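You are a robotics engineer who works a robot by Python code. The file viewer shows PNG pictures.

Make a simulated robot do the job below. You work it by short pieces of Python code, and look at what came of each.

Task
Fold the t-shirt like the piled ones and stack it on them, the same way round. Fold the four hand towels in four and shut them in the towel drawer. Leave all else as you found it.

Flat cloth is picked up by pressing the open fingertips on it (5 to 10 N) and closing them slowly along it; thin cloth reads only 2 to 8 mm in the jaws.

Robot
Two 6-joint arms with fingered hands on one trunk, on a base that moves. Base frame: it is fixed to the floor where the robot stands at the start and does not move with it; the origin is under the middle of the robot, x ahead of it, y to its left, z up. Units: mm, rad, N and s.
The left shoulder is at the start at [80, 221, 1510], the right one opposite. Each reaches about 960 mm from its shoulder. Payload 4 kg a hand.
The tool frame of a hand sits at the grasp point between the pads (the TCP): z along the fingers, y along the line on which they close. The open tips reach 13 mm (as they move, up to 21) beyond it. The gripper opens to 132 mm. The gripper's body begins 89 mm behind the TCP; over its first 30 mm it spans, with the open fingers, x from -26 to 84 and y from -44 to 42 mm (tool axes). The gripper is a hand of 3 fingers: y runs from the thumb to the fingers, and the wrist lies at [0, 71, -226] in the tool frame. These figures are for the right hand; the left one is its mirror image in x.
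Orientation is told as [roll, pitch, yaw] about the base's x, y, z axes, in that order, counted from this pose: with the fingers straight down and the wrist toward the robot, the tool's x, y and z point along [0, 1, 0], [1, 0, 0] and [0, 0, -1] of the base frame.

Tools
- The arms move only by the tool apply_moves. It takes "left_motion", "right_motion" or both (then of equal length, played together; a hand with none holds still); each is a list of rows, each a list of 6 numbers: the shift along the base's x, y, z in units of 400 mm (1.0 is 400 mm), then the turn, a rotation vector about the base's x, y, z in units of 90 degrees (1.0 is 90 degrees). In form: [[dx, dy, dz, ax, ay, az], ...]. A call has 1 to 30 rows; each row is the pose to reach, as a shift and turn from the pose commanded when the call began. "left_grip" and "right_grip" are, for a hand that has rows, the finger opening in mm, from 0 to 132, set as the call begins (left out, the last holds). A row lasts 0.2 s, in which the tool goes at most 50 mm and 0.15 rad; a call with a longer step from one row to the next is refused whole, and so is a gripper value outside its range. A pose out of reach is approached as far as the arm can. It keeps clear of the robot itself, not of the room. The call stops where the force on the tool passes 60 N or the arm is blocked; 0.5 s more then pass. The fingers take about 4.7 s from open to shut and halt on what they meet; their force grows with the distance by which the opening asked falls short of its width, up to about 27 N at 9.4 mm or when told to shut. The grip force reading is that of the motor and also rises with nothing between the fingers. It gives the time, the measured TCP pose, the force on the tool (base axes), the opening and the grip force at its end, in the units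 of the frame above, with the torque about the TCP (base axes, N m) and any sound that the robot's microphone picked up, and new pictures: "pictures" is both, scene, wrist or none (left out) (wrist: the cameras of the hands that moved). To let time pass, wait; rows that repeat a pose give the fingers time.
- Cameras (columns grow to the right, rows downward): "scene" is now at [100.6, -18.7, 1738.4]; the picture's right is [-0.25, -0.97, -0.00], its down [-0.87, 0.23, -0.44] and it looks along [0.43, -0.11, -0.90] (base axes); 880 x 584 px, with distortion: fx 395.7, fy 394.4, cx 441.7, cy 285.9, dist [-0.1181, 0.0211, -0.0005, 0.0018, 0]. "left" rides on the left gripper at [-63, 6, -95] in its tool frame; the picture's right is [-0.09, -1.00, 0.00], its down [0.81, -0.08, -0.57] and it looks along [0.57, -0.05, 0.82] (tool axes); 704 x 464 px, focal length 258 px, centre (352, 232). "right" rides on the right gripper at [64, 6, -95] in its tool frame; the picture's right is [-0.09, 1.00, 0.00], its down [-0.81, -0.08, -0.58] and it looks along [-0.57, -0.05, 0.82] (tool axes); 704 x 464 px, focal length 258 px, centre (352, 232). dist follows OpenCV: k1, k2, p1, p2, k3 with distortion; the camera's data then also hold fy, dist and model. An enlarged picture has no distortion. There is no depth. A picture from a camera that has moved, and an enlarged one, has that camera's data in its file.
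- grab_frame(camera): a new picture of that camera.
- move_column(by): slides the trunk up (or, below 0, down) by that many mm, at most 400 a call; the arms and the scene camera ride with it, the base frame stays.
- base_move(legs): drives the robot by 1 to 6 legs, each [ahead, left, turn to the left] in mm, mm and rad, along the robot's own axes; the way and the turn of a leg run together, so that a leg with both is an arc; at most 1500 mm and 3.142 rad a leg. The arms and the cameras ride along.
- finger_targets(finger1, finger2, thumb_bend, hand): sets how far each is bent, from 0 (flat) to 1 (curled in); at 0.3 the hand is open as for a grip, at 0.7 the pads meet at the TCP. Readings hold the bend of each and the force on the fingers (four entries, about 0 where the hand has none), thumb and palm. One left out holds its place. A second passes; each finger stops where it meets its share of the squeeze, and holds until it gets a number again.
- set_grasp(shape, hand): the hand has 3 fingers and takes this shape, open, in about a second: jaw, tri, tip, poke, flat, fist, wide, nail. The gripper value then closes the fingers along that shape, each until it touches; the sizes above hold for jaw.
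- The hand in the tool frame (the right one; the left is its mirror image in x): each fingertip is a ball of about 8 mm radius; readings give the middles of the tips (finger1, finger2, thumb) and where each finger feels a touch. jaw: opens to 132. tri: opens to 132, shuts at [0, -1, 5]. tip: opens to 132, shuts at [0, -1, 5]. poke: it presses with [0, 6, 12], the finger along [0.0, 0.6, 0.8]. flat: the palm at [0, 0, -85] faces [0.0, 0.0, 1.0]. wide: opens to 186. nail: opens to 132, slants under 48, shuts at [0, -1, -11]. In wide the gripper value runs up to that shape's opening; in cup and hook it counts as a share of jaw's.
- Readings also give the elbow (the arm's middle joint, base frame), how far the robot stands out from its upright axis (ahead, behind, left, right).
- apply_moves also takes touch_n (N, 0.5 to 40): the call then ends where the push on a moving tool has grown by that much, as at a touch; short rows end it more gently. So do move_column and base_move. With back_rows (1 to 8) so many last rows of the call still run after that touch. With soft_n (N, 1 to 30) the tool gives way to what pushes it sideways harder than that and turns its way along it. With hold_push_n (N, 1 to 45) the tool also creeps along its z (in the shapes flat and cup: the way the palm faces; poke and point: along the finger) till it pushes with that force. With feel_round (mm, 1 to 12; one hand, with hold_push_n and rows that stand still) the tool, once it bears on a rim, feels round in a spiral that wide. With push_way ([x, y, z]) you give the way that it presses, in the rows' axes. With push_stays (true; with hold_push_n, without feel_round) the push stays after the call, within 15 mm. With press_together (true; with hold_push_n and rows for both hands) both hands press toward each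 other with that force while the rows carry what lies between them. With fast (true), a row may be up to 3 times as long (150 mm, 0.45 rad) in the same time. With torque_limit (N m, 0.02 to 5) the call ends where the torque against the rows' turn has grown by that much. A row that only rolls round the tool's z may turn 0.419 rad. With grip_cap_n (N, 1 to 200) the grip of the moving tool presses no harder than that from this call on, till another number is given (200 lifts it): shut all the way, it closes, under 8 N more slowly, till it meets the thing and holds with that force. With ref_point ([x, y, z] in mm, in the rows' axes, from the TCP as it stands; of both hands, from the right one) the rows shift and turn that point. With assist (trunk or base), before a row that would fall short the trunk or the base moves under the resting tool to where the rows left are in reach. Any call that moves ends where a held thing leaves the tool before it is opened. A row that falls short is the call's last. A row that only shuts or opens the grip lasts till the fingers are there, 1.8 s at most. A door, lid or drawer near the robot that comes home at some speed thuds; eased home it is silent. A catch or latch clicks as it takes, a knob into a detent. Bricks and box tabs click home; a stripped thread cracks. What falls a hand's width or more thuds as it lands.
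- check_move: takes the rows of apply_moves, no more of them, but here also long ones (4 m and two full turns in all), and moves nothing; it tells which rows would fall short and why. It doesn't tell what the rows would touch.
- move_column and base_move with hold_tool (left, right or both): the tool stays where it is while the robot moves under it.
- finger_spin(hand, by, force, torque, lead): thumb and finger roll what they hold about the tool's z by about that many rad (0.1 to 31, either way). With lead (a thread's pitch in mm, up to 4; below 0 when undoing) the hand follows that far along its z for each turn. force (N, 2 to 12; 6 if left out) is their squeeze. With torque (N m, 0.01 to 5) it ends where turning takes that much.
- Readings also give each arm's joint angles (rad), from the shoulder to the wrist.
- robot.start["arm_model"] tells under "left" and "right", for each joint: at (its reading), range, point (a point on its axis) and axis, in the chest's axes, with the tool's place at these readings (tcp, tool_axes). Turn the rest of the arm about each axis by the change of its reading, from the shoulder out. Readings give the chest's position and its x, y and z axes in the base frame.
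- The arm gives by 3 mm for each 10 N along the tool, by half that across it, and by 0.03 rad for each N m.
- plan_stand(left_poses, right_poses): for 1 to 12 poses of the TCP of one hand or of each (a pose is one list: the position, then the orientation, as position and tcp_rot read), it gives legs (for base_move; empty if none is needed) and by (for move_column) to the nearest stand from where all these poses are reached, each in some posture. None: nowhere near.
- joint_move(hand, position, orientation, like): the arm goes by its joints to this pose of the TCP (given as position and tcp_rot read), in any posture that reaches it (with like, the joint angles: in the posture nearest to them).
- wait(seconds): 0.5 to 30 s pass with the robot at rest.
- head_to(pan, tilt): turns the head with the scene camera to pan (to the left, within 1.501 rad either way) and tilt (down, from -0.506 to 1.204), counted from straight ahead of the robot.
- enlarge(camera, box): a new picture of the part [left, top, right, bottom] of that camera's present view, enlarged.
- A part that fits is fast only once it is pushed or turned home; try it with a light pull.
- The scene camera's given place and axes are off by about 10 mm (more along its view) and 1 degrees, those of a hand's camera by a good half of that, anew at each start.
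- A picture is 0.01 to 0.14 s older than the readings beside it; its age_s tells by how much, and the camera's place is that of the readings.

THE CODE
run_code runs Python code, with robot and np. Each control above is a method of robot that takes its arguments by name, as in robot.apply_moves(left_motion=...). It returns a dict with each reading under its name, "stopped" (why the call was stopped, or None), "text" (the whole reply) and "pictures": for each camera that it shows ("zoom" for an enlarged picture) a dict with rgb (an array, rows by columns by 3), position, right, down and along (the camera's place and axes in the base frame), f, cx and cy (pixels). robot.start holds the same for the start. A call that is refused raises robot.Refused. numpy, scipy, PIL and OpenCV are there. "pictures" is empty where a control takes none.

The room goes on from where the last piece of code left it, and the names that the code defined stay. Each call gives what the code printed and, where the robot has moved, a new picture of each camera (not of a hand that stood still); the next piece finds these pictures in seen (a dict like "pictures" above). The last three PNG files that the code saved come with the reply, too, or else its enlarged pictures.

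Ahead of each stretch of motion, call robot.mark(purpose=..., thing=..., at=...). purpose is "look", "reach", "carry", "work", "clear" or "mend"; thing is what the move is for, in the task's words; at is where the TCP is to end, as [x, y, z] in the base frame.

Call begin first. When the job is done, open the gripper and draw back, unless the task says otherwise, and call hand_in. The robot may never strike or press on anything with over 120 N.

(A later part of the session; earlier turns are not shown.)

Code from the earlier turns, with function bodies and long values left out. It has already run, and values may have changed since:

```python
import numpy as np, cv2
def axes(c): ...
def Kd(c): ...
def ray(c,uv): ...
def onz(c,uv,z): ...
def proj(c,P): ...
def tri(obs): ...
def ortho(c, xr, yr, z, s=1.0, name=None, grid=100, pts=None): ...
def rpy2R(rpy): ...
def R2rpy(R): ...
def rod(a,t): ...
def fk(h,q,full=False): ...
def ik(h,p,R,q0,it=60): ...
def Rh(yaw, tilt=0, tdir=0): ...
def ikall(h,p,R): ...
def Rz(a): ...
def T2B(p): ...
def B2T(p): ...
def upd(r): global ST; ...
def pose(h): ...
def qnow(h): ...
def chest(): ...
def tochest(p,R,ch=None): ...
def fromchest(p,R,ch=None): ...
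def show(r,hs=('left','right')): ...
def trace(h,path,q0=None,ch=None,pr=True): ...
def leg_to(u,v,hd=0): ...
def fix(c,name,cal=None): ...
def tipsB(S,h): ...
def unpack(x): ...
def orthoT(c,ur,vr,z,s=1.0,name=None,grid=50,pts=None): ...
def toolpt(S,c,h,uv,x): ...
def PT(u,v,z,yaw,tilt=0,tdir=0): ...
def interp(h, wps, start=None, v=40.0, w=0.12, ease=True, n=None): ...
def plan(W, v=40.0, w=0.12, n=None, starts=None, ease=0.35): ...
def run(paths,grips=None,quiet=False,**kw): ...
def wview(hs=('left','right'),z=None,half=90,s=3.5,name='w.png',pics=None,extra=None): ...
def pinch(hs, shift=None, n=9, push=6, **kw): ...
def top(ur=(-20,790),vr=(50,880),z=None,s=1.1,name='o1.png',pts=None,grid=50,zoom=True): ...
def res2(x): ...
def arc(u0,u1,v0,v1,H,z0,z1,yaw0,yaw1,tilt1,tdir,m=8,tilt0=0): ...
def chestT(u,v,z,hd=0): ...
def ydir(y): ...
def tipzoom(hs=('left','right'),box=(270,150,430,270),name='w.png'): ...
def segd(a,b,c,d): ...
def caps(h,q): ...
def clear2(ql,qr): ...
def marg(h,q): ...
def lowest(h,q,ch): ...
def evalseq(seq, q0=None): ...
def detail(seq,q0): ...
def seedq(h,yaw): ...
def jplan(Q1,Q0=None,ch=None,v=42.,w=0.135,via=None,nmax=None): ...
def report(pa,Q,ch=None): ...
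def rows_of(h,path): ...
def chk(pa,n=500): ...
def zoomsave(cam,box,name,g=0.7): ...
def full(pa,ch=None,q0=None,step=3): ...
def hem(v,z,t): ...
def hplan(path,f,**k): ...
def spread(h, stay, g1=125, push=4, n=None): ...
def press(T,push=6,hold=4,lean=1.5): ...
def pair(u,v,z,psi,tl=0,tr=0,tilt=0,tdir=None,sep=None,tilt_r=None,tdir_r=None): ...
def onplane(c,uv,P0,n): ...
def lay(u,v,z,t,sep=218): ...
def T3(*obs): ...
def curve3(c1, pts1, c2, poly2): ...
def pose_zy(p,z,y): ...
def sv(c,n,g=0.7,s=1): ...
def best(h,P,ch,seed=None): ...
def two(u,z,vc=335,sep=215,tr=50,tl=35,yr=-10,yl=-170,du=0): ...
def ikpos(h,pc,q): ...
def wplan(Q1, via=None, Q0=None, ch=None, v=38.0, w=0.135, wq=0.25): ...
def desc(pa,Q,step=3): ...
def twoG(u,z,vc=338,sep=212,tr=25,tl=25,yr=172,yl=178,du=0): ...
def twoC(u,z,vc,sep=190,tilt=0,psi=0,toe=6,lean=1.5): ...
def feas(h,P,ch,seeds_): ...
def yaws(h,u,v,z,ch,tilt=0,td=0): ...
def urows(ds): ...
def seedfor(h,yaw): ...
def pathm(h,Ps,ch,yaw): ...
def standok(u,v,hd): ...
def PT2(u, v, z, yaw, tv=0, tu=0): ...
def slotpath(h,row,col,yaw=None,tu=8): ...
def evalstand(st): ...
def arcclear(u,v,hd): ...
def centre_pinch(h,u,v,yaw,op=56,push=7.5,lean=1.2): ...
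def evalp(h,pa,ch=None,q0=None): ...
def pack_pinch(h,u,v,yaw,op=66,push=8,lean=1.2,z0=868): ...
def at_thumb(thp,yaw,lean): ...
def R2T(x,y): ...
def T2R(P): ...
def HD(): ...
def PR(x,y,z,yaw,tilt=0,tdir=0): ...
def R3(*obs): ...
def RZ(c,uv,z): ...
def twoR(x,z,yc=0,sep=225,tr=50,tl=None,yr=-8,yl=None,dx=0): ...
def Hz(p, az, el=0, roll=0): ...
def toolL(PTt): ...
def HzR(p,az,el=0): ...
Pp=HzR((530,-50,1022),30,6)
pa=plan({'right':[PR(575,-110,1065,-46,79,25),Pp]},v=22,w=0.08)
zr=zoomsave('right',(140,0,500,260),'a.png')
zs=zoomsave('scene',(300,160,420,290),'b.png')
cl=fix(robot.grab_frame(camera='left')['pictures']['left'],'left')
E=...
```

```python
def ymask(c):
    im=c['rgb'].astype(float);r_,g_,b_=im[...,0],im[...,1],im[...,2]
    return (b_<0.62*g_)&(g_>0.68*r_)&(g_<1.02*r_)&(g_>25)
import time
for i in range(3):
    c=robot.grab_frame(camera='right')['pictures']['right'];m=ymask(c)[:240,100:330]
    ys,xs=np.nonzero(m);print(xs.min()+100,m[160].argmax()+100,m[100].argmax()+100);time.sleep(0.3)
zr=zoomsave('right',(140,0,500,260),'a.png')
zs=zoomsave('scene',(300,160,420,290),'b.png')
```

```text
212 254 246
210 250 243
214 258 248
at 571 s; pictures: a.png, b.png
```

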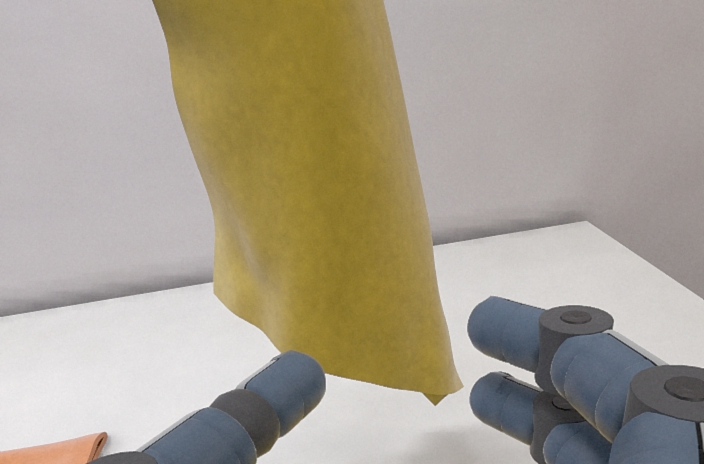

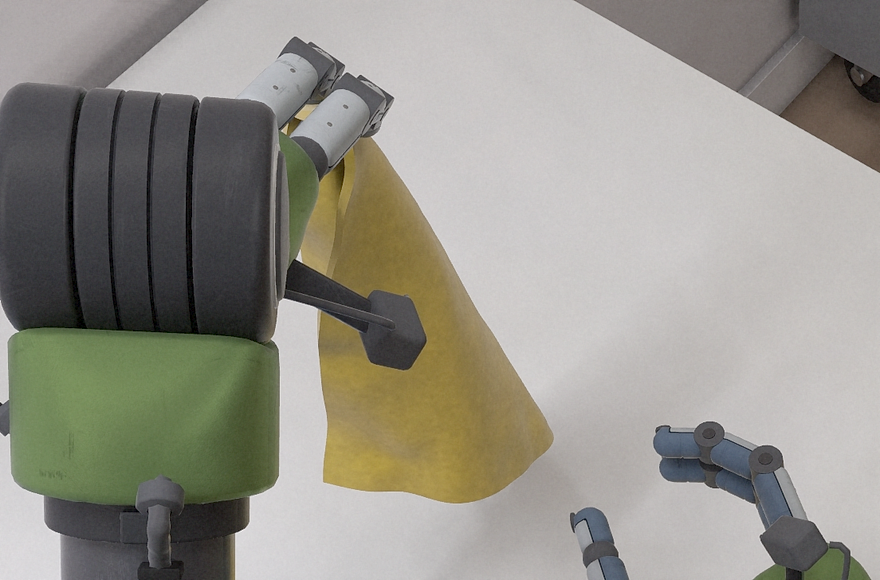

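```python
for P_ in [(640,130,1232,45,60,45),(640,130,1232,45,66,35),(640,130,1232,55,60,30),(640,130,1232,65,55,30),(640,130,1232,65,60,45),(640,130,1232,75,50,45),(640,180,1232,65,60,45),(670,130,1232,65,60,45),(640,130,1215,65,60,45),(640,130,1232,75,60,60)]:
    q,e,m=best('left',PR(*P_),chest(),np.array([0.3,0.2,2.0,0.3,-1.8,1.0]));print(P_,q.round(2),round(e),round(m,2),np.round(clear2(q,qnow('right'))))
for az in (-20,0,20):
    print(az,best('right',HzR((590,90,1020),az,-5),chest(),qnow('right')))
```

```text
(640, 130, 1232, 45, 60, 45) [-0.43  0.44  1.74 -0.36 -2.01  1.03] 5 0.0 [204.  -0.]
(640, 130, 1232, 45, 66, 35) [-0.42  0.31  1.88 -0.34 -1.83  0.99] 0 0.18 [195.  -0.]
(640, 130, 1232, 55, 60, 30) [-0.35  0.29  1.95 -0.11 -1.78  1.11] 0 0.23 [212.  -0.]
(640, 130, 1232, 65, 55, 30) [-0.31  0.3   1.97  0.01 -1.75  1.26] 0 0.25 [222.  -0.]
(640, 130, 1232, 65, 60, 45) [-0.41  0.38  1.82 -0.27 -1.84  1.31] 0 0.17 [204.  -0.]
(640, 130, 1232, 75, 50, 45) [-0.35  0.41  1.84 -0.07 -1.86  1.47] 0 0.15 [225.  -0.]
(640, 180, 1232, 65, 60, 45) [-0.31  0.34  1.88 -0.23 -1.84  1.22] 0 0.17 [233.  -0.]
(670, 130, 1232, 65, 60, 45) [-0.39  0.45  1.72 -0.26 -1.79  1.3 ] 0 0.21 [208.  -0.]
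(640, 130, 1215, 65, 60, 45) [-0.41  0.36  1.8  -0.27 -1.8   1.32] 0 0.21 [192.  -0.]
(640, 130, 1232, 75, 60, 60) [-0.44  0.49  1.65 -0.37 -1.91  1.5 ] 0 0.1 [195.  -0.]
-20 (array([-0.951,  0.324,  0.385,  2.862, -1.063, -2.06 ]), np.float64(295.42481660476193), np.float64(0.0))
0 (array([-0.695,  0.159,  0.884,  2.862, -0.594, -1.617]), np.float64(68.01336226261044), np.float64(0.0))
20 (array([-0.47 ,  0.13 ,  0.938,  2.271, -0.797, -0.89 ]), np.float64(0.00653219862309122), np.float64(0.5879233422167495))
at 571 s; pictures: none, as the robot has not moved
```

```python
WL=[PR(632,70,1232,5,65,8),PR(640,92,1228,70,59,44)]
pa=plan({'left':WL},v=30,w=0.10,ease=0.8)
Q=evalp('left',pa);print(len(pa['left']))
if chk(pa):
    robot.mark(purpose='mend',thing='yellow hand towel',at=[float(x) for x in WL[-1][0]])
    r=run(pa)
```

```text
left worst err 0.2 min margin 0.14 max dq 0.11 end q [-0.47  0.39  1.79 -0.26 -1.77  1.44]
marg [0.26, 0.25, 0.23, 0.21, 0.19, 0.16, 0.14, 0.16, 0.17, 0.19, 0.21, 0.22, 0.23, 0.24]
arm [173. 171. 169. 168. 170. 175. 183. 179. 176. 176. 177. 180. 183. 185.] trunk [-0. -0. -0. -0. -0. -0. -0. -0. -0. -0. -0. -0. -0. -0.] low [1150, 1150, 1150, 1150, 1151, 1153, 1157, 1159, 1162, 1166, 1170, 1174, 1177, 1178]
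27
t 578.4 stopped: None
left T [ 328.5  -21.9 1228.3] rot [-36.2 -50.7  37.3] F [-0.3, 1.9, -0.7] gap 0.0 gf 26.9 ff [0.1, 0.0, 0.0, 0.1, 0.1, 0.1] q [-0.48  0.39  1.8  -0.26 -1.78  1.44]
robot T [-224.  314.] hd -39.4 chest z 1564.9
at 578 s; pictures: scene, left
```

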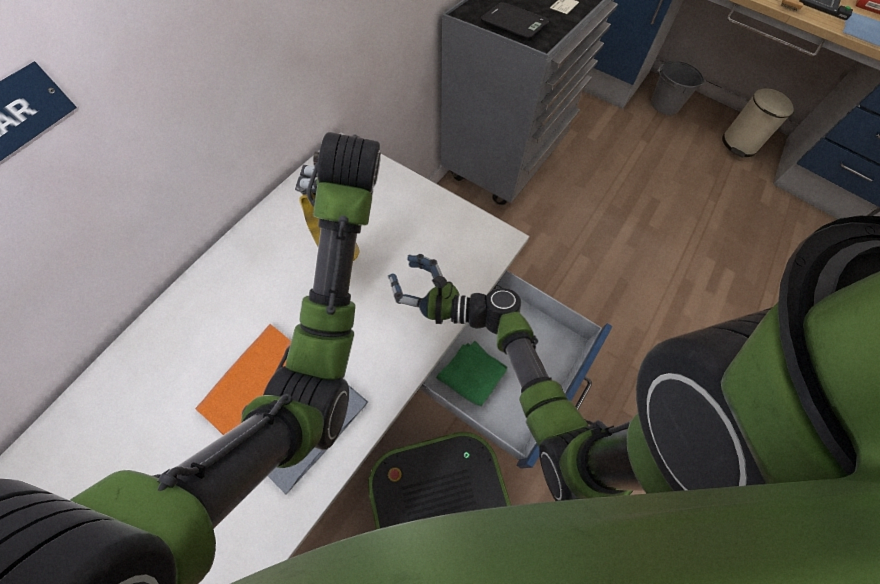

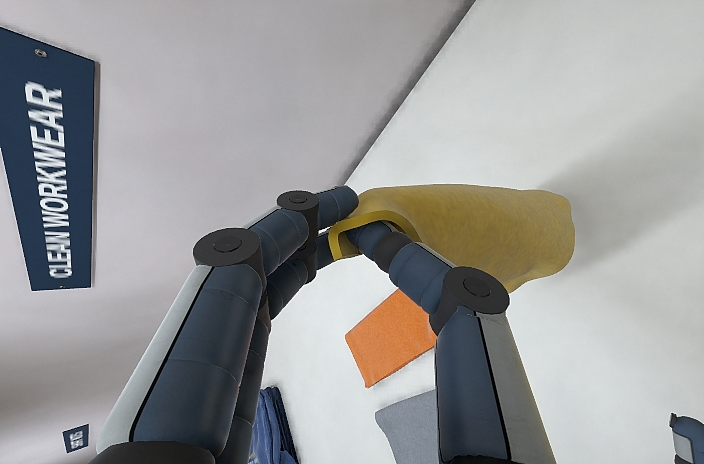

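```python
time.sleep(1.5)
cr=fix(robot.grab_frame(camera='right')['pictures']['right'],'right');sv(cr,'c.png')
zr=zoomsave('right',(140,0,440,220),'a.png')
zl=zoomsave('left',(380,160,620,330),'b.png')
```

```text
at 579 s; pictures: c.png, a.png, b.png
```

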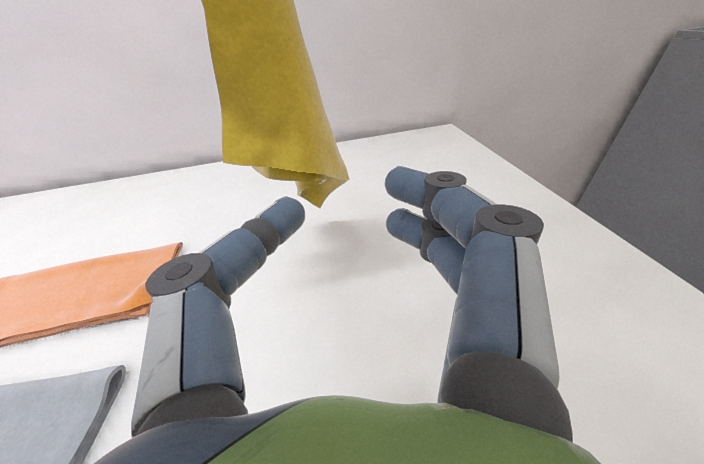

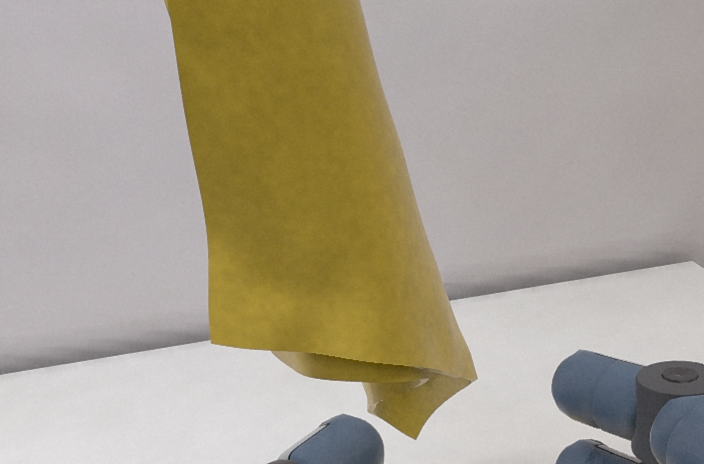

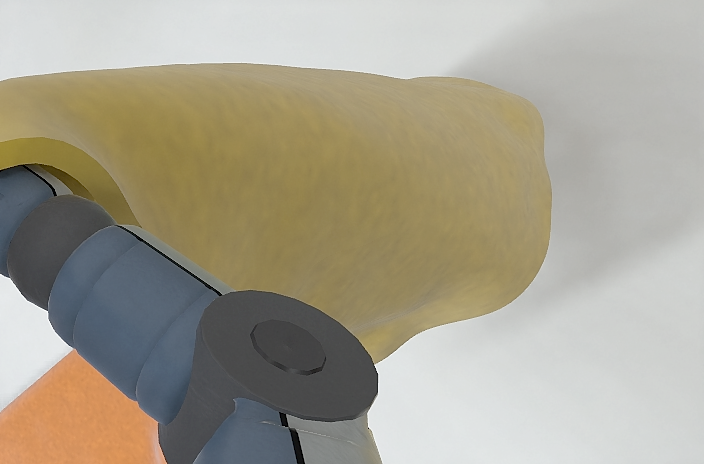

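```python
for P_ in [(640,120,1228,-55,78,35),(640,120,1228,-65,78,25),(640,120,1228,-65,65,25),(640,120,1228,-75,70,15),(660,160,1228,-60,75,30),(660,160,1228,-60,85,30),(660,100,1228,-70,85,20),(660,100,1228,-80,70,10),(660,100,1228,-90,60,0)]:
    q,e,m=best('left',PR(*P_),chest(),np.array([-0.5,0.3,1.8,-0.8,-1.7,-0.3]));print(P_,q.round(2),round(e),round(m,2),np.round(clear2(q,qnow('right'))))
for p_,az in [((590,60,1020),10),((590,60,1020),5),((590,0,1020),0),((590,-40,1020),-10)]:
    print(p_,az,best('right',HzR(p_,az,-8),chest()))
```

```text
(640, 120, 1228, -55, 78, 35) [-0.59  0.37  1.44 -1.49 -1.94 -0.34] 0 0.07 [115.  -0.]
(640, 120, 1228, -65, 78, 25) [-0.58  0.26  1.6  -1.46 -1.76 -0.4 ] 0 0.24 [116.  -0.]
(640, 120, 1228, -65, 65, 25) [-0.55  0.32  1.67 -1.33 -1.85 -0.64] 0 0.16 [162.  -0.]
(640, 120, 1228, -75, 70, 15) [-0.54  0.2   1.78 -1.31 -1.64 -0.63] 0 0.37 [156.  -0.]
(660, 160, 1228, -60, 75, 30) [-0.49  0.31  1.56 -1.43 -1.78 -0.44] 0 0.23 [144.  -0.]
(660, 160, 1228, -60, 85, 30) [-0.5   0.29  1.48 -1.54 -1.74 -0.25] 0 0.27 [109.  -0.]
(660, 100, 1228, -70, 85, 20) [-0.59  0.27  1.51 -1.52 -1.65 -0.26] 0 0.36 [90. -0.]
(660, 100, 1228, -80, 70, 10) [-0.53  0.22  1.74 -1.27 -1.55 -0.65] 0 0.46 [155.  -0.]
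(660, 100, 1228, -90, 60, 0) [-0.46  0.22  1.86 -1.06 -1.49 -0.96] 0 0.52 [194.  -0.]
(590, 60, 1020) 10 [([-0.51, 0.11, 0.93, 2.58, -0.73, -1.18], np.float64(0.28)), ([-0.51, 0.11, 0.93, -0.56, 0.73, 1.96], np.float64(0.53))]
(590, 60, 1020) 5 [([-0.57, 0.11, 0.92, 2.78, -0.68, -1.35], np.float64(0.08)), ([-0.57, 0.11, 0.92, -0.36, 0.68, 1.79], np.float64(0.48))]
(590, 0, 1020) 0 [([-0.47, 0.03, 1.02, 2.77, -0.66, -1.33], np.float64(0.1)), ([-0.47, 0.03, 1.02, -0.38, 0.66, 1.81], np.float64(0.46))]
(590, -40, 1020) -10 [([-0.49, 0.01, 1.05, -0.07, 0.62, 1.55], np.float64(0.42))]
at 579 s; pictures: none, as the robot has not moved
```

```python
WL=[PR(660,128,1228,-62,78,28)]
pa=plan({'left':WL},v=30,w=0.11,ease=0.7)
Q=evalp('left',pa);print(len(pa['left']))
if min(marg('left',q) for q in Q)>0.05 and chk(pa):
    robot.mark(purpose='mend',thing='yellow hand towel',at=[float(x) for x in WL[-1][0]])
    r=run(pa)
    time.sleep(1.5)
    cr=fix(robot.grab_frame(camera='right')['pictures']['right'],'right');sv(cr,'c.png')
```

```text
left worst err 9.6 min margin 0.0 max dq 0.09 end q [-0.55  0.33  1.51 -1.46 -1.78 -0.37]
marg [0.22, 0.19, 0.14, 0.08, 0.03, 0.0, 0.0, 0.0, 0.0, 0.02, 0.07, 0.12, 0.17, 0.21]
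arm [184. 182. 180. 177. 174. 171. 169. 164. 155. 146. 139. 133. 128. 123.] trunk [-0. -0. -0. -0. -0. -0. -0. -0. -0. -0. -0. -0. -0. -0.] low [1179, 1181, 1184, 1187, 1189, 1191, 1191, 1189, 1187, 1183, 1175, 1169, 1164, 1160]
28
at 579 s; pictures: none, as the robot has not moved
```

```python
WL=[PR(655,110,1228,2,72,28),PR(660,128,1228,-62,78,28)]
pa=plan({'left':WL},v=30,w=0.11,ease=0.7)
Q=evalp('left',pa);print(len(pa['left']))
if min(marg('left',q) for q in Q)>0.05 and chk(pa):
    robot.mark(purpose='mend',thing='yellow hand towel',at=[float(x) for x in WL[-1][0]])
    r=run(pa)
    time.sleep(1.5)
    cr=fix(robot.grab_frame(camera='right')['pictures']['right'],'right');sv(cr,'c.png')
```

```text
left worst err 0.2 min margin 0.09 max dq 0.1 end q [-0.55  0.33  1.51 -1.46 -1.78 -0.37]
marg [0.23, 0.2, 0.17, 0.14, 0.12, 0.1, 0.1, 0.09, 0.09, 0.1, 0.12, 0.16, 0.19, 0.22]
arm [184. 182. 179. 177. 175. 175. 177. 171. 162. 156. 150. 140. 131. 124.] trunk [-0. -0. -0. -0. -0. -0. -0. -0. -0. -0. -0. -0. -0. -0.] low [1178, 1179, 1179, 1178, 1177, 1175, 1172, 1172, 1174, 1174, 1173, 1169, 1164, 1160]
28
t 584.6 stopped: None
left T [ 367.2   -6.4 1228.1] rot [  78.1   -0.4 -112.1] F [0.2, 1.6, -1.6] gap 0.0 gf 26.5 ff [0.0, 0.0, 0.0, 0.0, 0.0, 0.0] q [-0.55  0.32  1.52 -1.46 -1.78 -0.37]
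robot T [-224.  314.] hd -39.4 chest z 1564.9
at 586 s; pictures: scene, left, c.png
```

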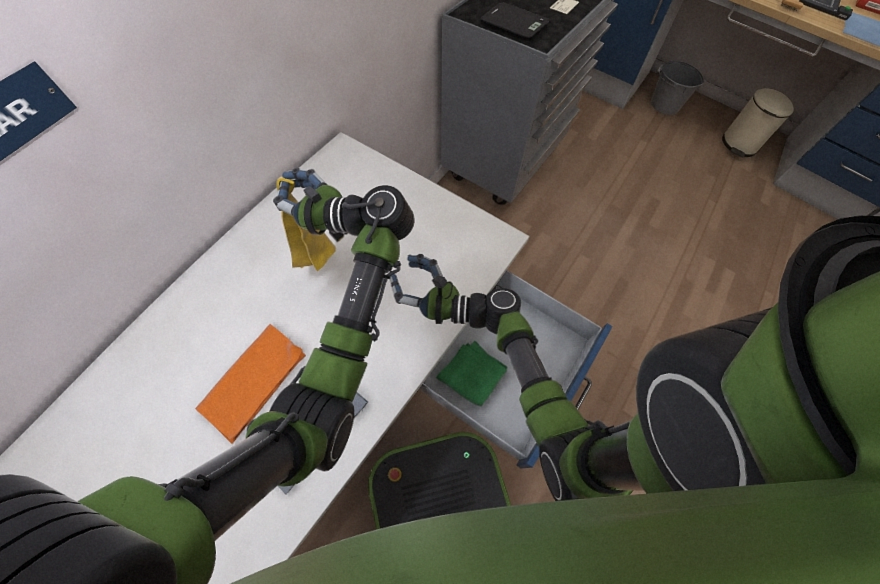

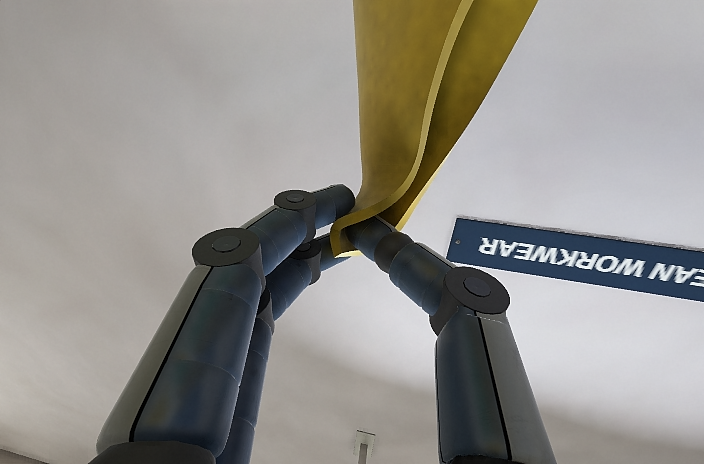

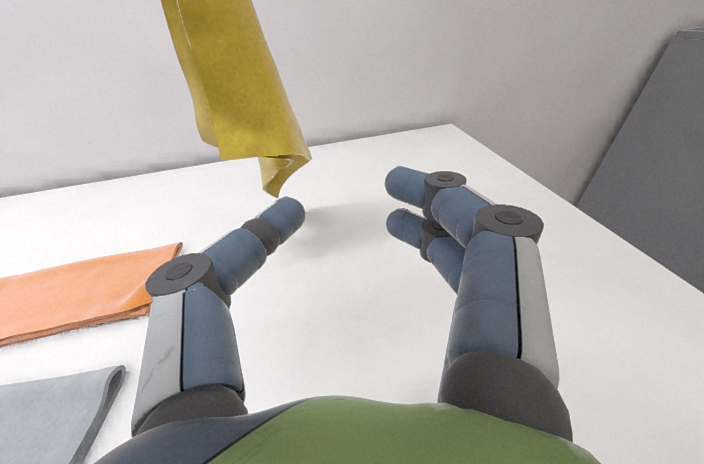

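```python
time.sleep(1.5)
zr=zoomsave('right',(130,0,400,210),'a.png')
zs=zoomsave('scene',(260,190,360,280),'b.png')
```

```text
at 587 s; pictures: a.png, b.png
```

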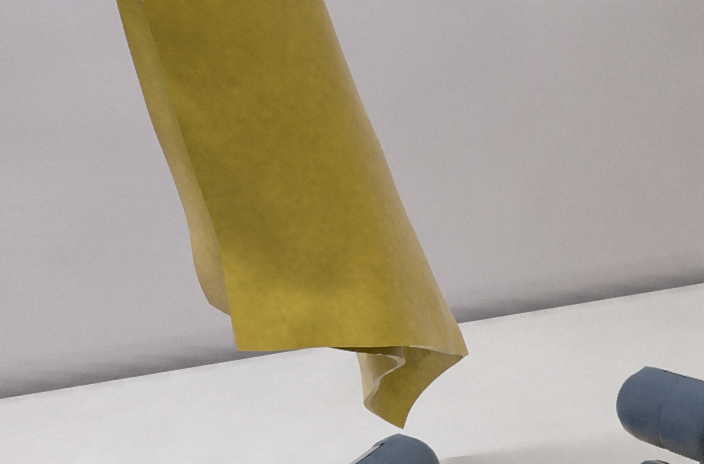

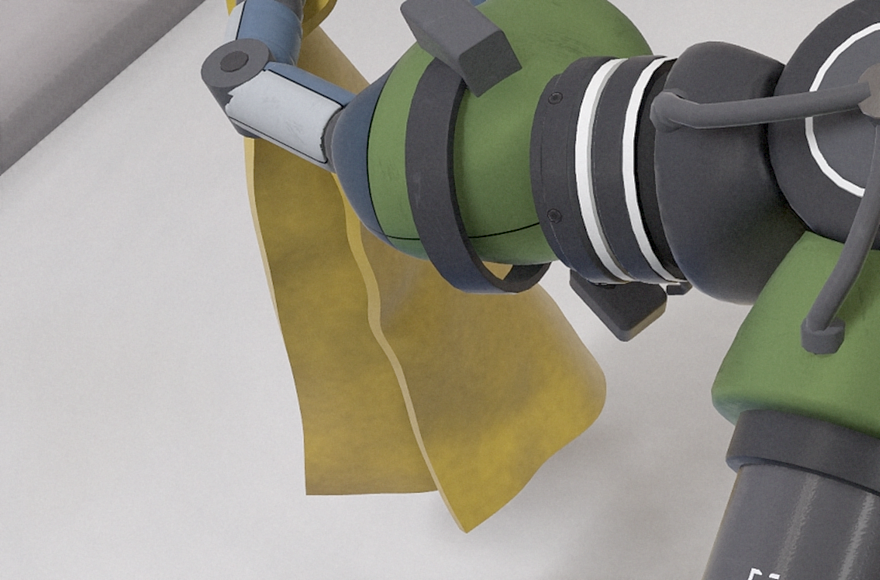

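```python
print('A',R3((zr,(236,350)),(zs,(466,532))))
E=curve3(zr,[(236,350),(229,300),(220,255),(205,200),(185,140),(165,70),(145,5)],zs,[(466,532),(440,490),(415,430),(400,375),(378,330),(372,290),(355,235),(345,190)])
for p in E: print('edge',T2R(p[:3]),p[3])
E=curve3(zr,[(236,350),(270,350),(310,348),(350,347),(400,346),(440,350),(467,354)],zs,[(466,532),(500,512),(530,480),(545,460),(580,437),(603,410),(605,380)])
for p in E: print('bottom',T2R(p[:3]),p[3])
print('C',R3((zr,(208,302)),(zs,(305,494))))
```

```text
A (array([595.6, 154.3, 992.7]), array([1.2, 1.5]))
edge [595.6 154.3 992.7] 1.1
edge [ 604.1  157.  1012.3] 0.0
edge [ 609.   156.5 1030.6] 0.2
edge [ 611.7  154.5 1051.8] 0.0
edge [ 612.2  151.2 1073.1] 0.1
edge [ 616.   150.9 1094.5] 0.1
edge [ 616.3  147.4 1112.2] 0.1
bottom [595.6 154.3 992.7] 1.1
bottom [603.  140.8 990.8] 0.0
bottom [615.8 129.1 987.8] 0.0
bottom [628.1 116.1 984.6] 0.1
bottom [644.5  99.7 980. ] 0.0
bottom [668.9  98.5 965.7] 3.1
bottom [681.9  97.5 954. ] 13.5
C (array([622.9, 208.5, 998.9]), array([0.9, 1.2]))
at 587 s; pictures: none, as the robot has not moved
```

```python
Arel=np.array([595.6-660,154.3-128,992.7-1228])
res=[]
for x in (620,660,700):
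  for y in (20,70,128):
    for dpsi in (-8,0,8,16):
      for z in (1228,1270):
        ql,e,ml=best('left',PR(x,y,z,-62+dpsi,78,28+dpsi),chest(),qnow('left'))
        if e>1 or ml<0.08: continue
        A_=np.array([x,y,z])+Rz(np.radians(dpsi))@Arel
        for mis in (10,20,30,40):
            az=-50+dpsi+mis
            G=A_+Rz(np.radians(az))@[12,0,23]
            for sd in ([-0.49,0.01,1.05,-0.07,0.62,1.55],):
                qr,e2,mr=best('right',HzR(G,az,12),chest(),np.array(sd))
                if e2<1 and mr>0.1:
                    cl_=clear2(ql,qr);res.append((mis,x,y,z,dpsi,az,round(ml,2),round(mr,2),round(cl_[0]),round(cl_[1]),qr.round(2).tolist()))
res.sort()
for r_ in res[:45]: print(r_)
```

```text
(10, 620, 20, 1228, -8, -48, np.float64(0.16), np.float64(0.39), -32, 44, [-0.92, 0.41, 0.74, 1.51, 1.03, 0.53])
(10, 620, 20, 1270, -8, -48, np.float64(0.15), np.float64(0.65), -13, 30, [-0.92, 0.33, 1.0, 1.61, 1.03, 0.32])
(10, 620, 70, 1228, 0, -40, np.float64(0.09), np.float64(0.39), -18, 38, [-0.96, 0.41, 0.74, 1.46, 0.94, 0.54])
(10, 620, 70, 1270, -8, -48, np.float64(0.22), np.float64(0.39), -51, 49, [-0.98, 0.5, 0.74, 1.58, 1.08, 0.43])
(10, 620, 70, 1270, 0, -40, np.float64(0.08), np.float64(0.64), -7, 24, [-0.96, 0.33, 0.99, 1.59, 0.93, 0.32])
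(10, 620, 128, 1270, 0, -40, np.float64(0.17), np.float64(0.31), -48, 53, [-1.03, 0.54, 0.66, 1.53, 1.0, 0.47])
(10, 660, 20, 1228, -8, -48, np.float64(0.21), np.float64(0.15), -56, 76, [-0.86, 0.55, 0.5, 1.41, 0.98, 0.66])
(10, 660, 20, 1270, -8, -48, np.float64(0.2), np.float64(0.5), -24, 57, [-0.86, 0.43, 0.85, 1.56, 0.96, 0.38])
(10, 660, 70, 1228, 0, -40, np.float64(0.14), np.float64(0.16), -40, 76, [-0.9, 0.55, 0.51, 1.35, 0.9, 0.67])
(10, 660, 70, 1270, -8, -48, np.float64(0.27), np.float64(0.15), -76, 72, [-0.92, 0.63, 0.5, 1.49, 1.03, 0.56])
(10, 660, 70, 1270, 0, -40, np.float64(0.13), np.float64(0.51), -11, 50, [-0.9, 0.43, 0.86, 1.54, 0.87, 0.38])
(10, 700, 20, 1228, 0, -40, np.float64(0.13), np.float64(0.27), 0, 81, [-0.77, 0.48, 0.62, 1.31, 0.78, 0.64])
(10, 700, 20, 1270, -8, -48, np.float64(0.25), np.float64(0.28), -41, 94, [-0.8, 0.56, 0.63, 1.48, 0.92, 0.49])
(10, 700, 20, 1270, 0, -40, np.float64(0.11), np.float64(0.55), 22, 60, [-0.77, 0.39, 0.92, 1.52, 0.75, 0.36])
(10, 700, 70, 1270, 0, -40, np.float64(0.18), np.float64(0.3), -25, 85, [-0.84, 0.55, 0.65, 1.44, 0.82, 0.5])
(10, 700, 128, 1270, 8, -32, np.float64(0.12), np.float64(0.23), -22, 87, [-0.88, 0.59, 0.58, 1.36, 0.74, 0.56])
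(20, 620, 20, 1228, -8, -38, np.float64(0.16), np.float64(0.61), 7, 22, [-0.9, 0.27, 0.96, 1.48, 0.84, 0.45])
(20, 620, 20, 1270, -8, -38, np.float64(0.15), np.float64(0.64), 6, 16, [-0.9, 0.21, 1.17, 1.62, 0.84, 0.25])
(20, 620, 70, 1228, -8, -38, np.float64(0.23), np.float64(0.37), -23, 40, [-0.96, 0.42, 0.72, 1.44, 0.91, 0.55])
(20, 620, 70, 1228, 0, -30, np.float64(0.09), np.float64(0.55), 13, 19, [-0.94, 0.27, 0.96, 1.43, 0.75, 0.47])
(20, 620, 70, 1270, -8, -38, np.float64(0.22), np.float64(0.63), -14, 26, [-0.96, 0.34, 0.98, 1.58, 0.9, 0.32])
(20, 620, 70, 1270, 0, -30, np.float64(0.08), np.float64(0.54), 9, 12, [-0.94, 0.22, 1.16, 1.6, 0.74, 0.24])
(20, 620, 128, 1228, 0, -30, np.float64(0.18), np.float64(0.29), -23, 43, [-1.01, 0.47, 0.64, 1.36, 0.83, 0.61])
(20, 620, 128, 1270, -8, -38, np.float64(0.31), np.float64(0.29), -50, 44, [-1.02, 0.55, 0.64, 1.51, 0.96, 0.48])
(20, 620, 128, 1270, 0, -30, np.float64(0.17), np.float64(0.58), -16, 25, [-1.01, 0.38, 0.93, 1.54, 0.81, 0.35])
(20, 660, 20, 1228, -8, -38, np.float64(0.21), np.float64(0.47), -1, 47, [-0.83, 0.36, 0.82, 1.4, 0.79, 0.53])
(20, 660, 20, 1270, -8, -38, np.float64(0.2), np.float64(0.57), 8, 35, [-0.83, 0.29, 1.05, 1.57, 0.77, 0.29])
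(20, 660, 70, 1228, -8, -38, np.float64(0.28), np.float64(0.13), -50, 67, [-0.9, 0.56, 0.48, 1.32, 0.87, 0.7])
(20, 660, 70, 1228, 0, -30, np.float64(0.14), np.float64(0.46), 11, 43, [-0.87, 0.36, 0.81, 1.34, 0.69, 0.56])
(20, 660, 70, 1270, -8, -38, np.float64(0.27), np.float64(0.49), -18, 52, [-0.9, 0.43, 0.84, 1.52, 0.84, 0.39])
(20, 660, 70, 1270, 0, -30, np.float64(0.13), np.float64(0.47), 12, 31, [-0.87, 0.3, 1.05, 1.55, 0.67, 0.29])
(20, 660, 128, 1228, 8, -22, np.float64(0.09), np.float64(0.4), 13, 46, [-0.9, 0.41, 0.75, 1.23, 0.61, 0.64])
(20, 660, 128, 1270, 0, -30, np.float64(0.21), np.float64(0.43), -19, 53, [-0.94, 0.47, 0.78, 1.46, 0.75, 0.43])
(20, 700, 20, 1228, -8, -38, np.float64(0.27), np.float64(0.25), -18, 84, [-0.77, 0.49, 0.6, 1.28, 0.75, 0.67])
(20, 700, 20, 1228, 0, -30, np.float64(0.13), np.float64(0.37), 43, 55, [-0.73, 0.33, 0.86, 1.27, 0.57, 0.59])
(20, 700, 20, 1270, -8, -38, np.float64(0.25), np.float64(0.52), 6, 62, [-0.77, 0.39, 0.9, 1.5, 0.72, 0.37])
(20, 700, 20, 1270, 0, -30, np.float64(0.11), np.float64(0.34), 44, 43, [-0.73, 0.27, 1.09, 1.53, 0.54, 0.28])
(20, 700, 70, 1228, 0, -30, np.float64(0.19), np.float64(0.25), -3, 78, [-0.81, 0.49, 0.6, 1.2, 0.66, 0.71])
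(20, 700, 70, 1270, -8, -38, np.float64(0.32), np.float64(0.28), -37, 87, [-0.84, 0.56, 0.63, 1.42, 0.79, 0.51])
(20, 700, 70, 1270, 0, -30, np.float64(0.18), np.float64(0.42), 16, 57, [-0.81, 0.39, 0.91, 1.46, 0.62, 0.38])
(20, 700, 128, 1228, 8, -22, np.float64(0.13), np.float64(0.15), -1, 85, [-0.84, 0.55, 0.5, 1.04, 0.6, 0.84])
(20, 700, 128, 1270, 0, -30, np.float64(0.26), np.float64(0.21), -34, 90, [-0.88, 0.6, 0.56, 1.32, 0.71, 0.59])
(20, 700, 128, 1270, 8, -22, np.float64(0.12), np.float64(0.32), 17, 59, [-0.84, 0.43, 0.85, 1.38, 0.52, 0.45])
(30, 620, 20, 1228, -8, -28, np.float64(0.16), np.float64(0.44), 25, 14, [-0.86, 0.15, 1.12, 1.43, 0.64, 0.43])
(30, 620, 20, 1270, -8, -28, np.float64(0.15), np.float64(0.43), 17, 10, [-0.86, 0.11, 1.3, 1.63, 0.63, 0.19])
at 587 s; pictures: none, as the robot has not moved
```

```python
res=[]
for x in (640,680,720):
  for y in (20,70,128):
    for dpsi in (-8,0,8,16):
      for z in (1228,1260):
        ql,e,ml=best('left',PR(x,y,z,-62+dpsi,78,28+dpsi),chest(),qnow('left'))
        if e>1 or ml<0.06: continue
        A_=np.array([x,y,z])+Rz(np.radians(dpsi))@Arel
        for mis in (35,45,55):
            az=-50+dpsi+mis
            G=A_+Rz(np.radians(az-mis))@[14,0,23]
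            for sd in ([-0.6,0.1,1.05,0.5,0.5,1.2],[-0.5,0.1,0.95,2.5,-0.7,-1.1]):
                qr,e2,mr=best('right',HzR(G,az,10),chest(),np.array(sd))
                if e2<1 and mr>0.1:
                    cl_=clear2(ql,qr)
                    if cl_[0]>40 and cl_[1]>5: res.append((mis,x,y,z,dpsi,az,round(float(ml),2),round(float(mr),2),round(cl_[0]),round(cl_[1]),qr.round(2).tolist()))
res.sort()
for r_ in res[:60]: print(r_)
```

```text
(35, 640, 20, 1228, -8, -23, 0.19, 0.31, 40, 17, [-0.79, 0.13, 1.12, 1.26, 0.51, 0.53])
(35, 640, 70, 1228, 0, -15, 0.11, 0.21, 43, 17, [-0.82, 0.15, 1.1, 1.14, 0.41, 0.63])
(35, 640, 128, 1228, 8, -7, 0.06, 0.12, 44, 19, [-0.84, 0.19, 1.04, 0.92, 0.32, 0.82])
(35, 680, 20, 1228, -8, -23, 0.24, 0.26, 42, 35, [-0.73, 0.22, 1.0, 1.14, 0.46, 0.64])
(35, 680, 70, 1228, 0, -15, 0.16, 0.17, 46, 35, [-0.75, 0.24, 0.98, 0.97, 0.37, 0.79])
(35, 680, 70, 1260, 0, -15, 0.15, 0.12, 41, 28, [-0.75, 0.19, 1.14, 1.27, 0.32, 0.47])
(35, 680, 128, 1228, 8, -7, 0.11, 0.11, 48, 41, [-0.78, 0.29, 0.91, 0.68, 0.31, 1.05])
(35, 720, 20, 1228, -8, -23, 0.29, 0.24, 43, 63, [-0.67, 0.33, 0.84, 0.98, 0.44, 0.81])
(35, 720, 20, 1260, -8, -23, 0.28, 0.18, 43, 52, [-0.67, 0.28, 1.02, 1.24, 0.38, 0.51])
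(35, 720, 70, 1228, 0, -15, 0.21, 0.16, 49, 63, [-0.69, 0.35, 0.81, 0.75, 0.36, 1.0])
(35, 720, 128, 1228, 8, -7, 0.15, 0.13, 50, 72, [-0.72, 0.41, 0.72, 0.41, 0.33, 1.31])
(45, 640, 70, 1228, -8, -13, 0.26, 0.17, 42, 18, [-0.81, 0.15, 1.09, 1.08, 0.37, 0.68])
(45, 680, 70, 1228, -8, -13, 0.31, 0.14, 41, 37, [-0.74, 0.24, 0.97, 0.89, 0.34, 0.86])
(45, 720, 70, 1228, 8, 3, 0.08, 0.11, 83, 55, [-0.53, 0.22, 1.0, -0.84, 0.31, 2.47])
(45, 720, 70, 1228, 8, 3, 0.08, 0.11, 83, 55, [-0.53, 0.22, 1.0, 2.31, -0.31, -0.68])
(55, 640, 128, 1228, 8, 13, 0.06, 0.12, 73, 24, [-0.66, 0.1, 1.16, -1.02, 0.32, 2.65])
(55, 640, 128, 1228, 8, 13, 0.06, 0.12, 73, 24, [-0.66, 0.1, 1.16, 2.12, -0.32, -0.49])
(55, 680, 20, 1228, 0, 5, 0.1, 0.17, 74, 29, [-0.46, 0.05, 1.22, -1.14, 0.37, 2.75])
(55, 680, 20, 1228, 0, 5, 0.1, 0.17, 74, 29, [-0.46, 0.05, 1.22, 2.01, -0.37, -0.4])
(55, 680, 20, 1260, 0, 5, 0.09, 0.13, 74, 24, [-0.46, 0.02, 1.35, 1.73, -0.33, -0.1])
(55, 680, 128, 1228, 8, 13, 0.11, 0.18, 74, 43, [-0.6, 0.2, 1.03, -1.05, 0.38, 2.65])
(55, 680, 128, 1228, 8, 13, 0.11, 0.18, 74, 44, [-0.6, 0.2, 1.03, 2.09, -0.38, -0.49])
(55, 680, 128, 1260, 8, 13, 0.1, 0.14, 66, 36, [-0.6, 0.16, 1.19, 1.81, -0.34, -0.19])
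(55, 720, 20, 1228, 0, 5, 0.15, 0.21, 74, 52, [-0.42, 0.16, 1.08, -1.13, 0.41, 2.73])
(55, 720, 20, 1228, 0, 5, 0.15, 0.21, 74, 52, [-0.42, 0.16, 1.08, 2.01, -0.41, -0.41])
(55, 720, 20, 1260, 0, 5, 0.14, 0.18, 74, 44, [-0.42, 0.12, 1.23, 1.76, -0.38, -0.14])
(55, 720, 70, 1228, 0, 5, 0.21, 0.14, 74, 58, [-0.52, 0.24, 0.98, -0.91, 0.34, 2.53])
(55, 720, 70, 1228, 0, 5, 0.21, 0.14, 74, 58, [-0.52, 0.24, 0.98, 2.23, -0.34, -0.62])
(55, 720, 70, 1228, 8, 13, 0.08, 0.21, 74, 63, [-0.43, 0.22, 1.01, -1.23, 0.53, 2.79])
(55, 720, 70, 1228, 8, 13, 0.08, 0.33, 74, 63, [-0.43, 0.22, 1.01, 1.92, -0.53, -0.36])
(55, 720, 70, 1260, 8, 13, 0.07, 0.3, 74, 53, [-0.43, 0.17, 1.16, 1.72, -0.5, -0.13])
(55, 720, 128, 1228, 0, 5, 0.29, 0.12, 57, 71, [-0.63, 0.35, 0.81, -0.54, 0.32, 2.18])
(55, 720, 128, 1228, 0, 5, 0.29, 0.12, 57, 71, [-0.63, 0.35, 0.81, 2.6, -0.32, -0.97])
(55, 720, 128, 1228, 8, 13, 0.15, 0.25, 74, 73, [-0.55, 0.31, 0.87, -1.02, 0.45, 2.61])
(55, 720, 128, 1228, 8, 13, 0.15, 0.25, 74, 73, [-0.55, 0.31, 0.87, 2.12, -0.45, -0.54])
(55, 720, 128, 1260, 8, 13, 0.14, 0.11, 73, 61, [-0.55, 0.26, 1.05, -1.28, 0.4, 2.89])
(55, 720, 128, 1260, 8, 13, 0.14, 0.2, 73, 61, [-0.55, 0.26, 1.05, 1.86, -0.4, -0.25])
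at 587 s; pictures: none, as the robot has not moved
```

```python
Pl=PR(720,80,1228,-55,78,35)
Pp=HzR((598,58,1028),15,10)
pa=plan({'left':[Pl],'right':[Pp]},v=14,w=0.06,ease=0.9)
qq=full(pa);print(len(pa['left']))
print(best('right',HzR((673,79,1016),14,10),chest(),qq['right']))
if chk(pa):
    robot.mark(purpose='reach',thing='yellow hand towel',at=[float(x) for x in Pp[0]])
    r=run(pa,{'right':58})
    time.sleep(1.9)
    zr=zoomsave('right',(200,0,500,260),'a.png')
    zs=zoomsave('scene',(270,160,400,280),'b.png')
```

```text
left worst err 0.2 min margin 0.11 max dq 0.05 end q [-0.57  0.65  0.99 -1.42 -1.9  -0.15]
right worst err 0.2 min margin 0.79 max dq 0.07 end q [-0.44  0.    1.31  1.74 -0.54 -0.16]
clear [121. 109.  95.  98.  97.] trunk 2.0
14
(array([-0.416,  0.252,  0.958,  1.907, -0.564, -0.358]), np.float64(0.0034751338851487165), np.float64(0.36411196326186374))
t 590.3 stopped: None
left T [ 382.8  -81.6 1227.1] rot [  77.8    0.2 -105.4] F [-0.2, 2.1, -1.4] gap 0.0 gf 27.0 ff [0.0, 0.0, 0.1, 0.0, 0.0, 0.0] q [-0.58  0.64  1.02 -1.43 -1.9  -0.17]
right T [ 275.2  -21.4 1027.9] rot [  80.2    0.  -125.2] F [-0.3, -0.2, -0.1] gap 57.9 gf 0.0 ff [0.0, 0.0, 0.1, 0.0, 0.1, 0.1] q [-0.44 -0.    1.32  1.75 -0.53 -0.18]
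robot T [-224.  314.] hd -39.4 chest z 1564.9
at 592 s; pictures: scene, right, left, a.png, b.png
```

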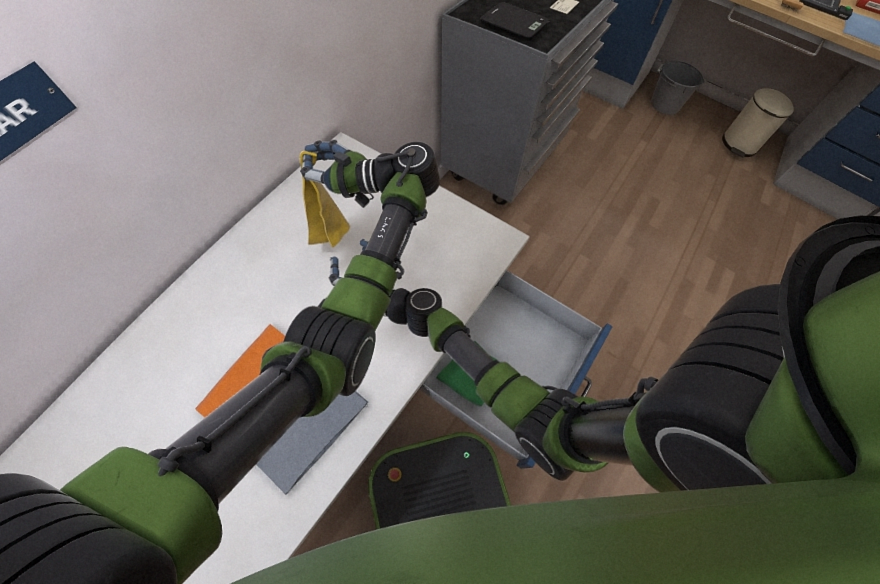

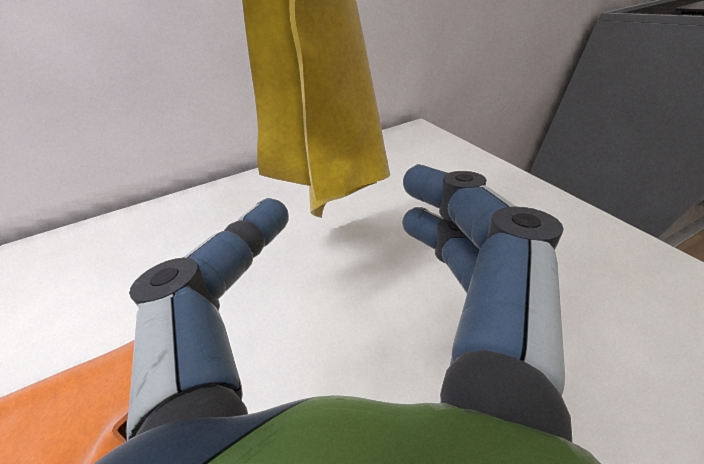

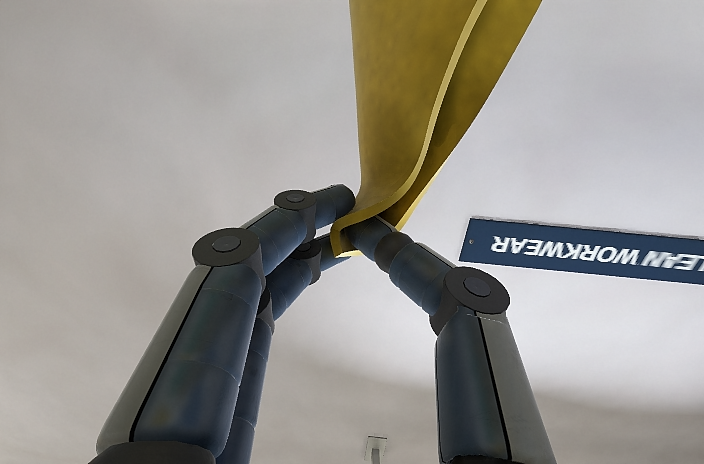

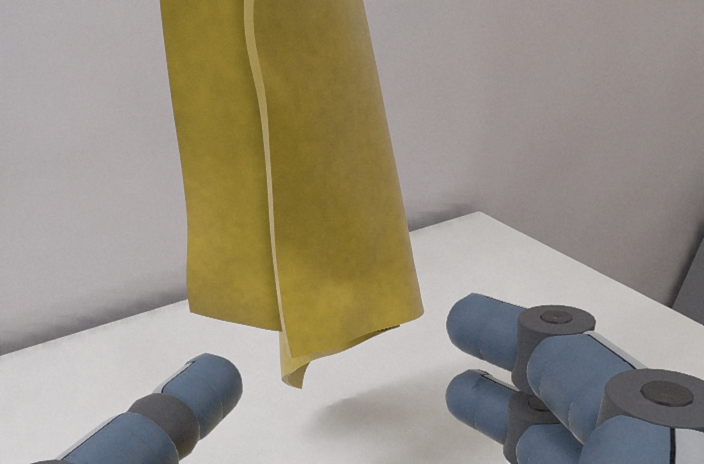

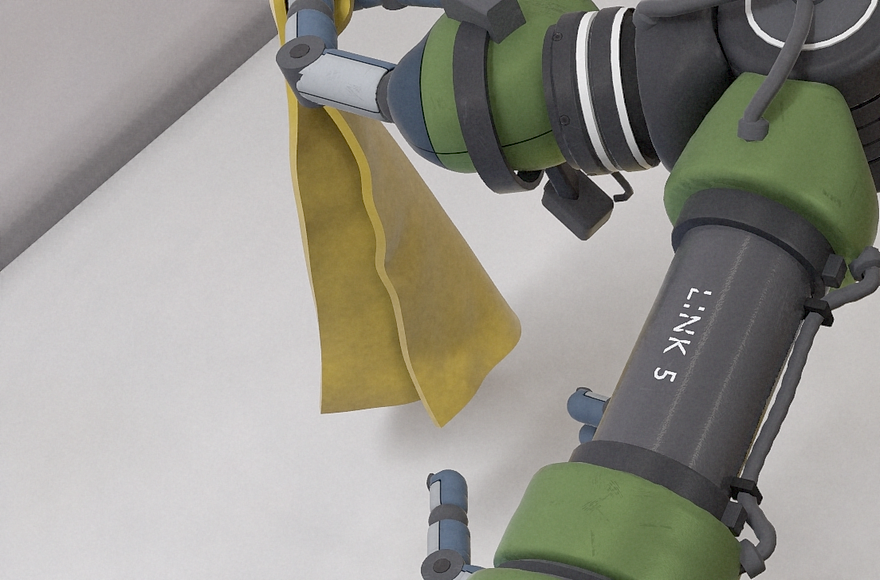

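```python
pr_,Rr=pose('right')
def toolR(PTt): return ((T2B(PTt)-pr_)@Rr).round(1)
P,e=T3((zr,(291,358)),(zs,(441,426)));print('A',T2R(P),e,toolR(P))
for z in (992,):
    a=B2T(onz(zr,[(291,358)],z)[0]);b=B2T(onz(zs,[(441,426)],z)[0]);print(T2R(a),toolR(a),T2R(b),toolR(b))
print('bottom',[toolR(B2T(p)).tolist() for p in onz(zs,[(441,426),(465,402),(485,372)],990)])
print('bottomR',[toolR(B2T(p)).tolist() for p in onz(zr,[(291,358),(330,353),(370,332),(420,317)],990)])
E=curve3(zr,[(291,358),(283,330),(277,280),(271,220),(268,150),(258,70)],zs,[(441,426),(420,390),(403,345),(394,295),(380,265),(380,240),(366,200),(365,165)])
for p in E: print('edge',T2R(p[:3]),p[3],toolR(p[:3]))
P,e=T3((zr,(189,312)),(zs,(321,413)));print('C',T2R(P),e,toolR(P))
```

```text
A [647.2  97.6 998.6] [3.5 2.7] [-19.2 -25.6  61.2]
[653.6 102.4 992. ] [-24.4 -28.5  69.6] [652.9  97.7 992. ] [-24.7 -24.2  67.8]
bottom [[-26.5, -24.2, 69.5], [-25.2, -7.7, 76.8], [-23.2, 8.6, 88.5]]
bottomR [[-26.0, -29.1, 72.5], [-25.7, -12.3, 73.7], [-23.6, 5.3, 86.4], [-22.1, 28.5, 94.7]]
edge [647.2  97.6 998.6] 2.7 [-19.2 -25.6  61.2]
edge [ 637.6   94.6 1018. ] 0.1 [ -1.8 -25.1  48. ]
edge [ 651.3   99.4 1029.6] 0.0 [ 12.1 -26.2  60.3]
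edge [ 656.9   99.5 1048.7] 0.0 [ 31.9 -24.9  62.4]
edge [ 661.4   97.6 1068.7] 0.2 [ 52.2 -21.9  62.9]
edge [ 659.    94.5 1089.3] 0.1 [ 72.  -19.5  56.2]
C [ 668.2  154.2 1002.3] [2.  1.7] [ -9.6 -74.8  94.9]
at 592 s; pictures: none, as the robot has not moved
```

```python
tgt=T2R(B2T(pr_+Rr@np.array([-1,-3,77.])));print(tgt)
Pg=HzR(tgt,8,9)
Pm=HzR(T2R(B2T(pr_+Rr@np.array([0,-8,42.]))),12,10)
pa=plan({'right':[Pm,Pg]},v=16,w=0.05);Q=evalp('right',pa)
if chk(pa):
    robot.mark(purpose='reach',thing='yellow hand towel',at=[float(x) for x in Pg[0]])
    r=run(pa,{'right':52})
    zr2=zoomsave('right',(230,100,470,300),'a.png')
    zs2=zoomsave('scene',(300,200,380,270),'b.png')
```

```text
[ 671.    80.6 1013.8]
right worst err 0.0 min margin 0.71 max dq 0.1 end q [-0.48  0.25  0.94  2.15 -0.44 -0.57]
marg [0.31, 0.27, 0.24]
arm [91. 80. 75.] trunk [27. 40. 57.] low [1004, 999, 992]
t 593.8 stopped: None
right T [ 344.6  -49.7 1013.4] rot [  80.4   -0.2 -132.1] F [0.0, -0.1, 0.1] gap 51.9 gf 0.0 ff [0.1, 0.1, 0.0, 0.1, 0.0, 0.1] q [-0.48  0.23  0.98  2.11 -0.42 -0.52]
robot T [-224.  314.] hd -39.4 chest z 1564.9
at 594 s; pictures: scene, right, a.png, b.png
```

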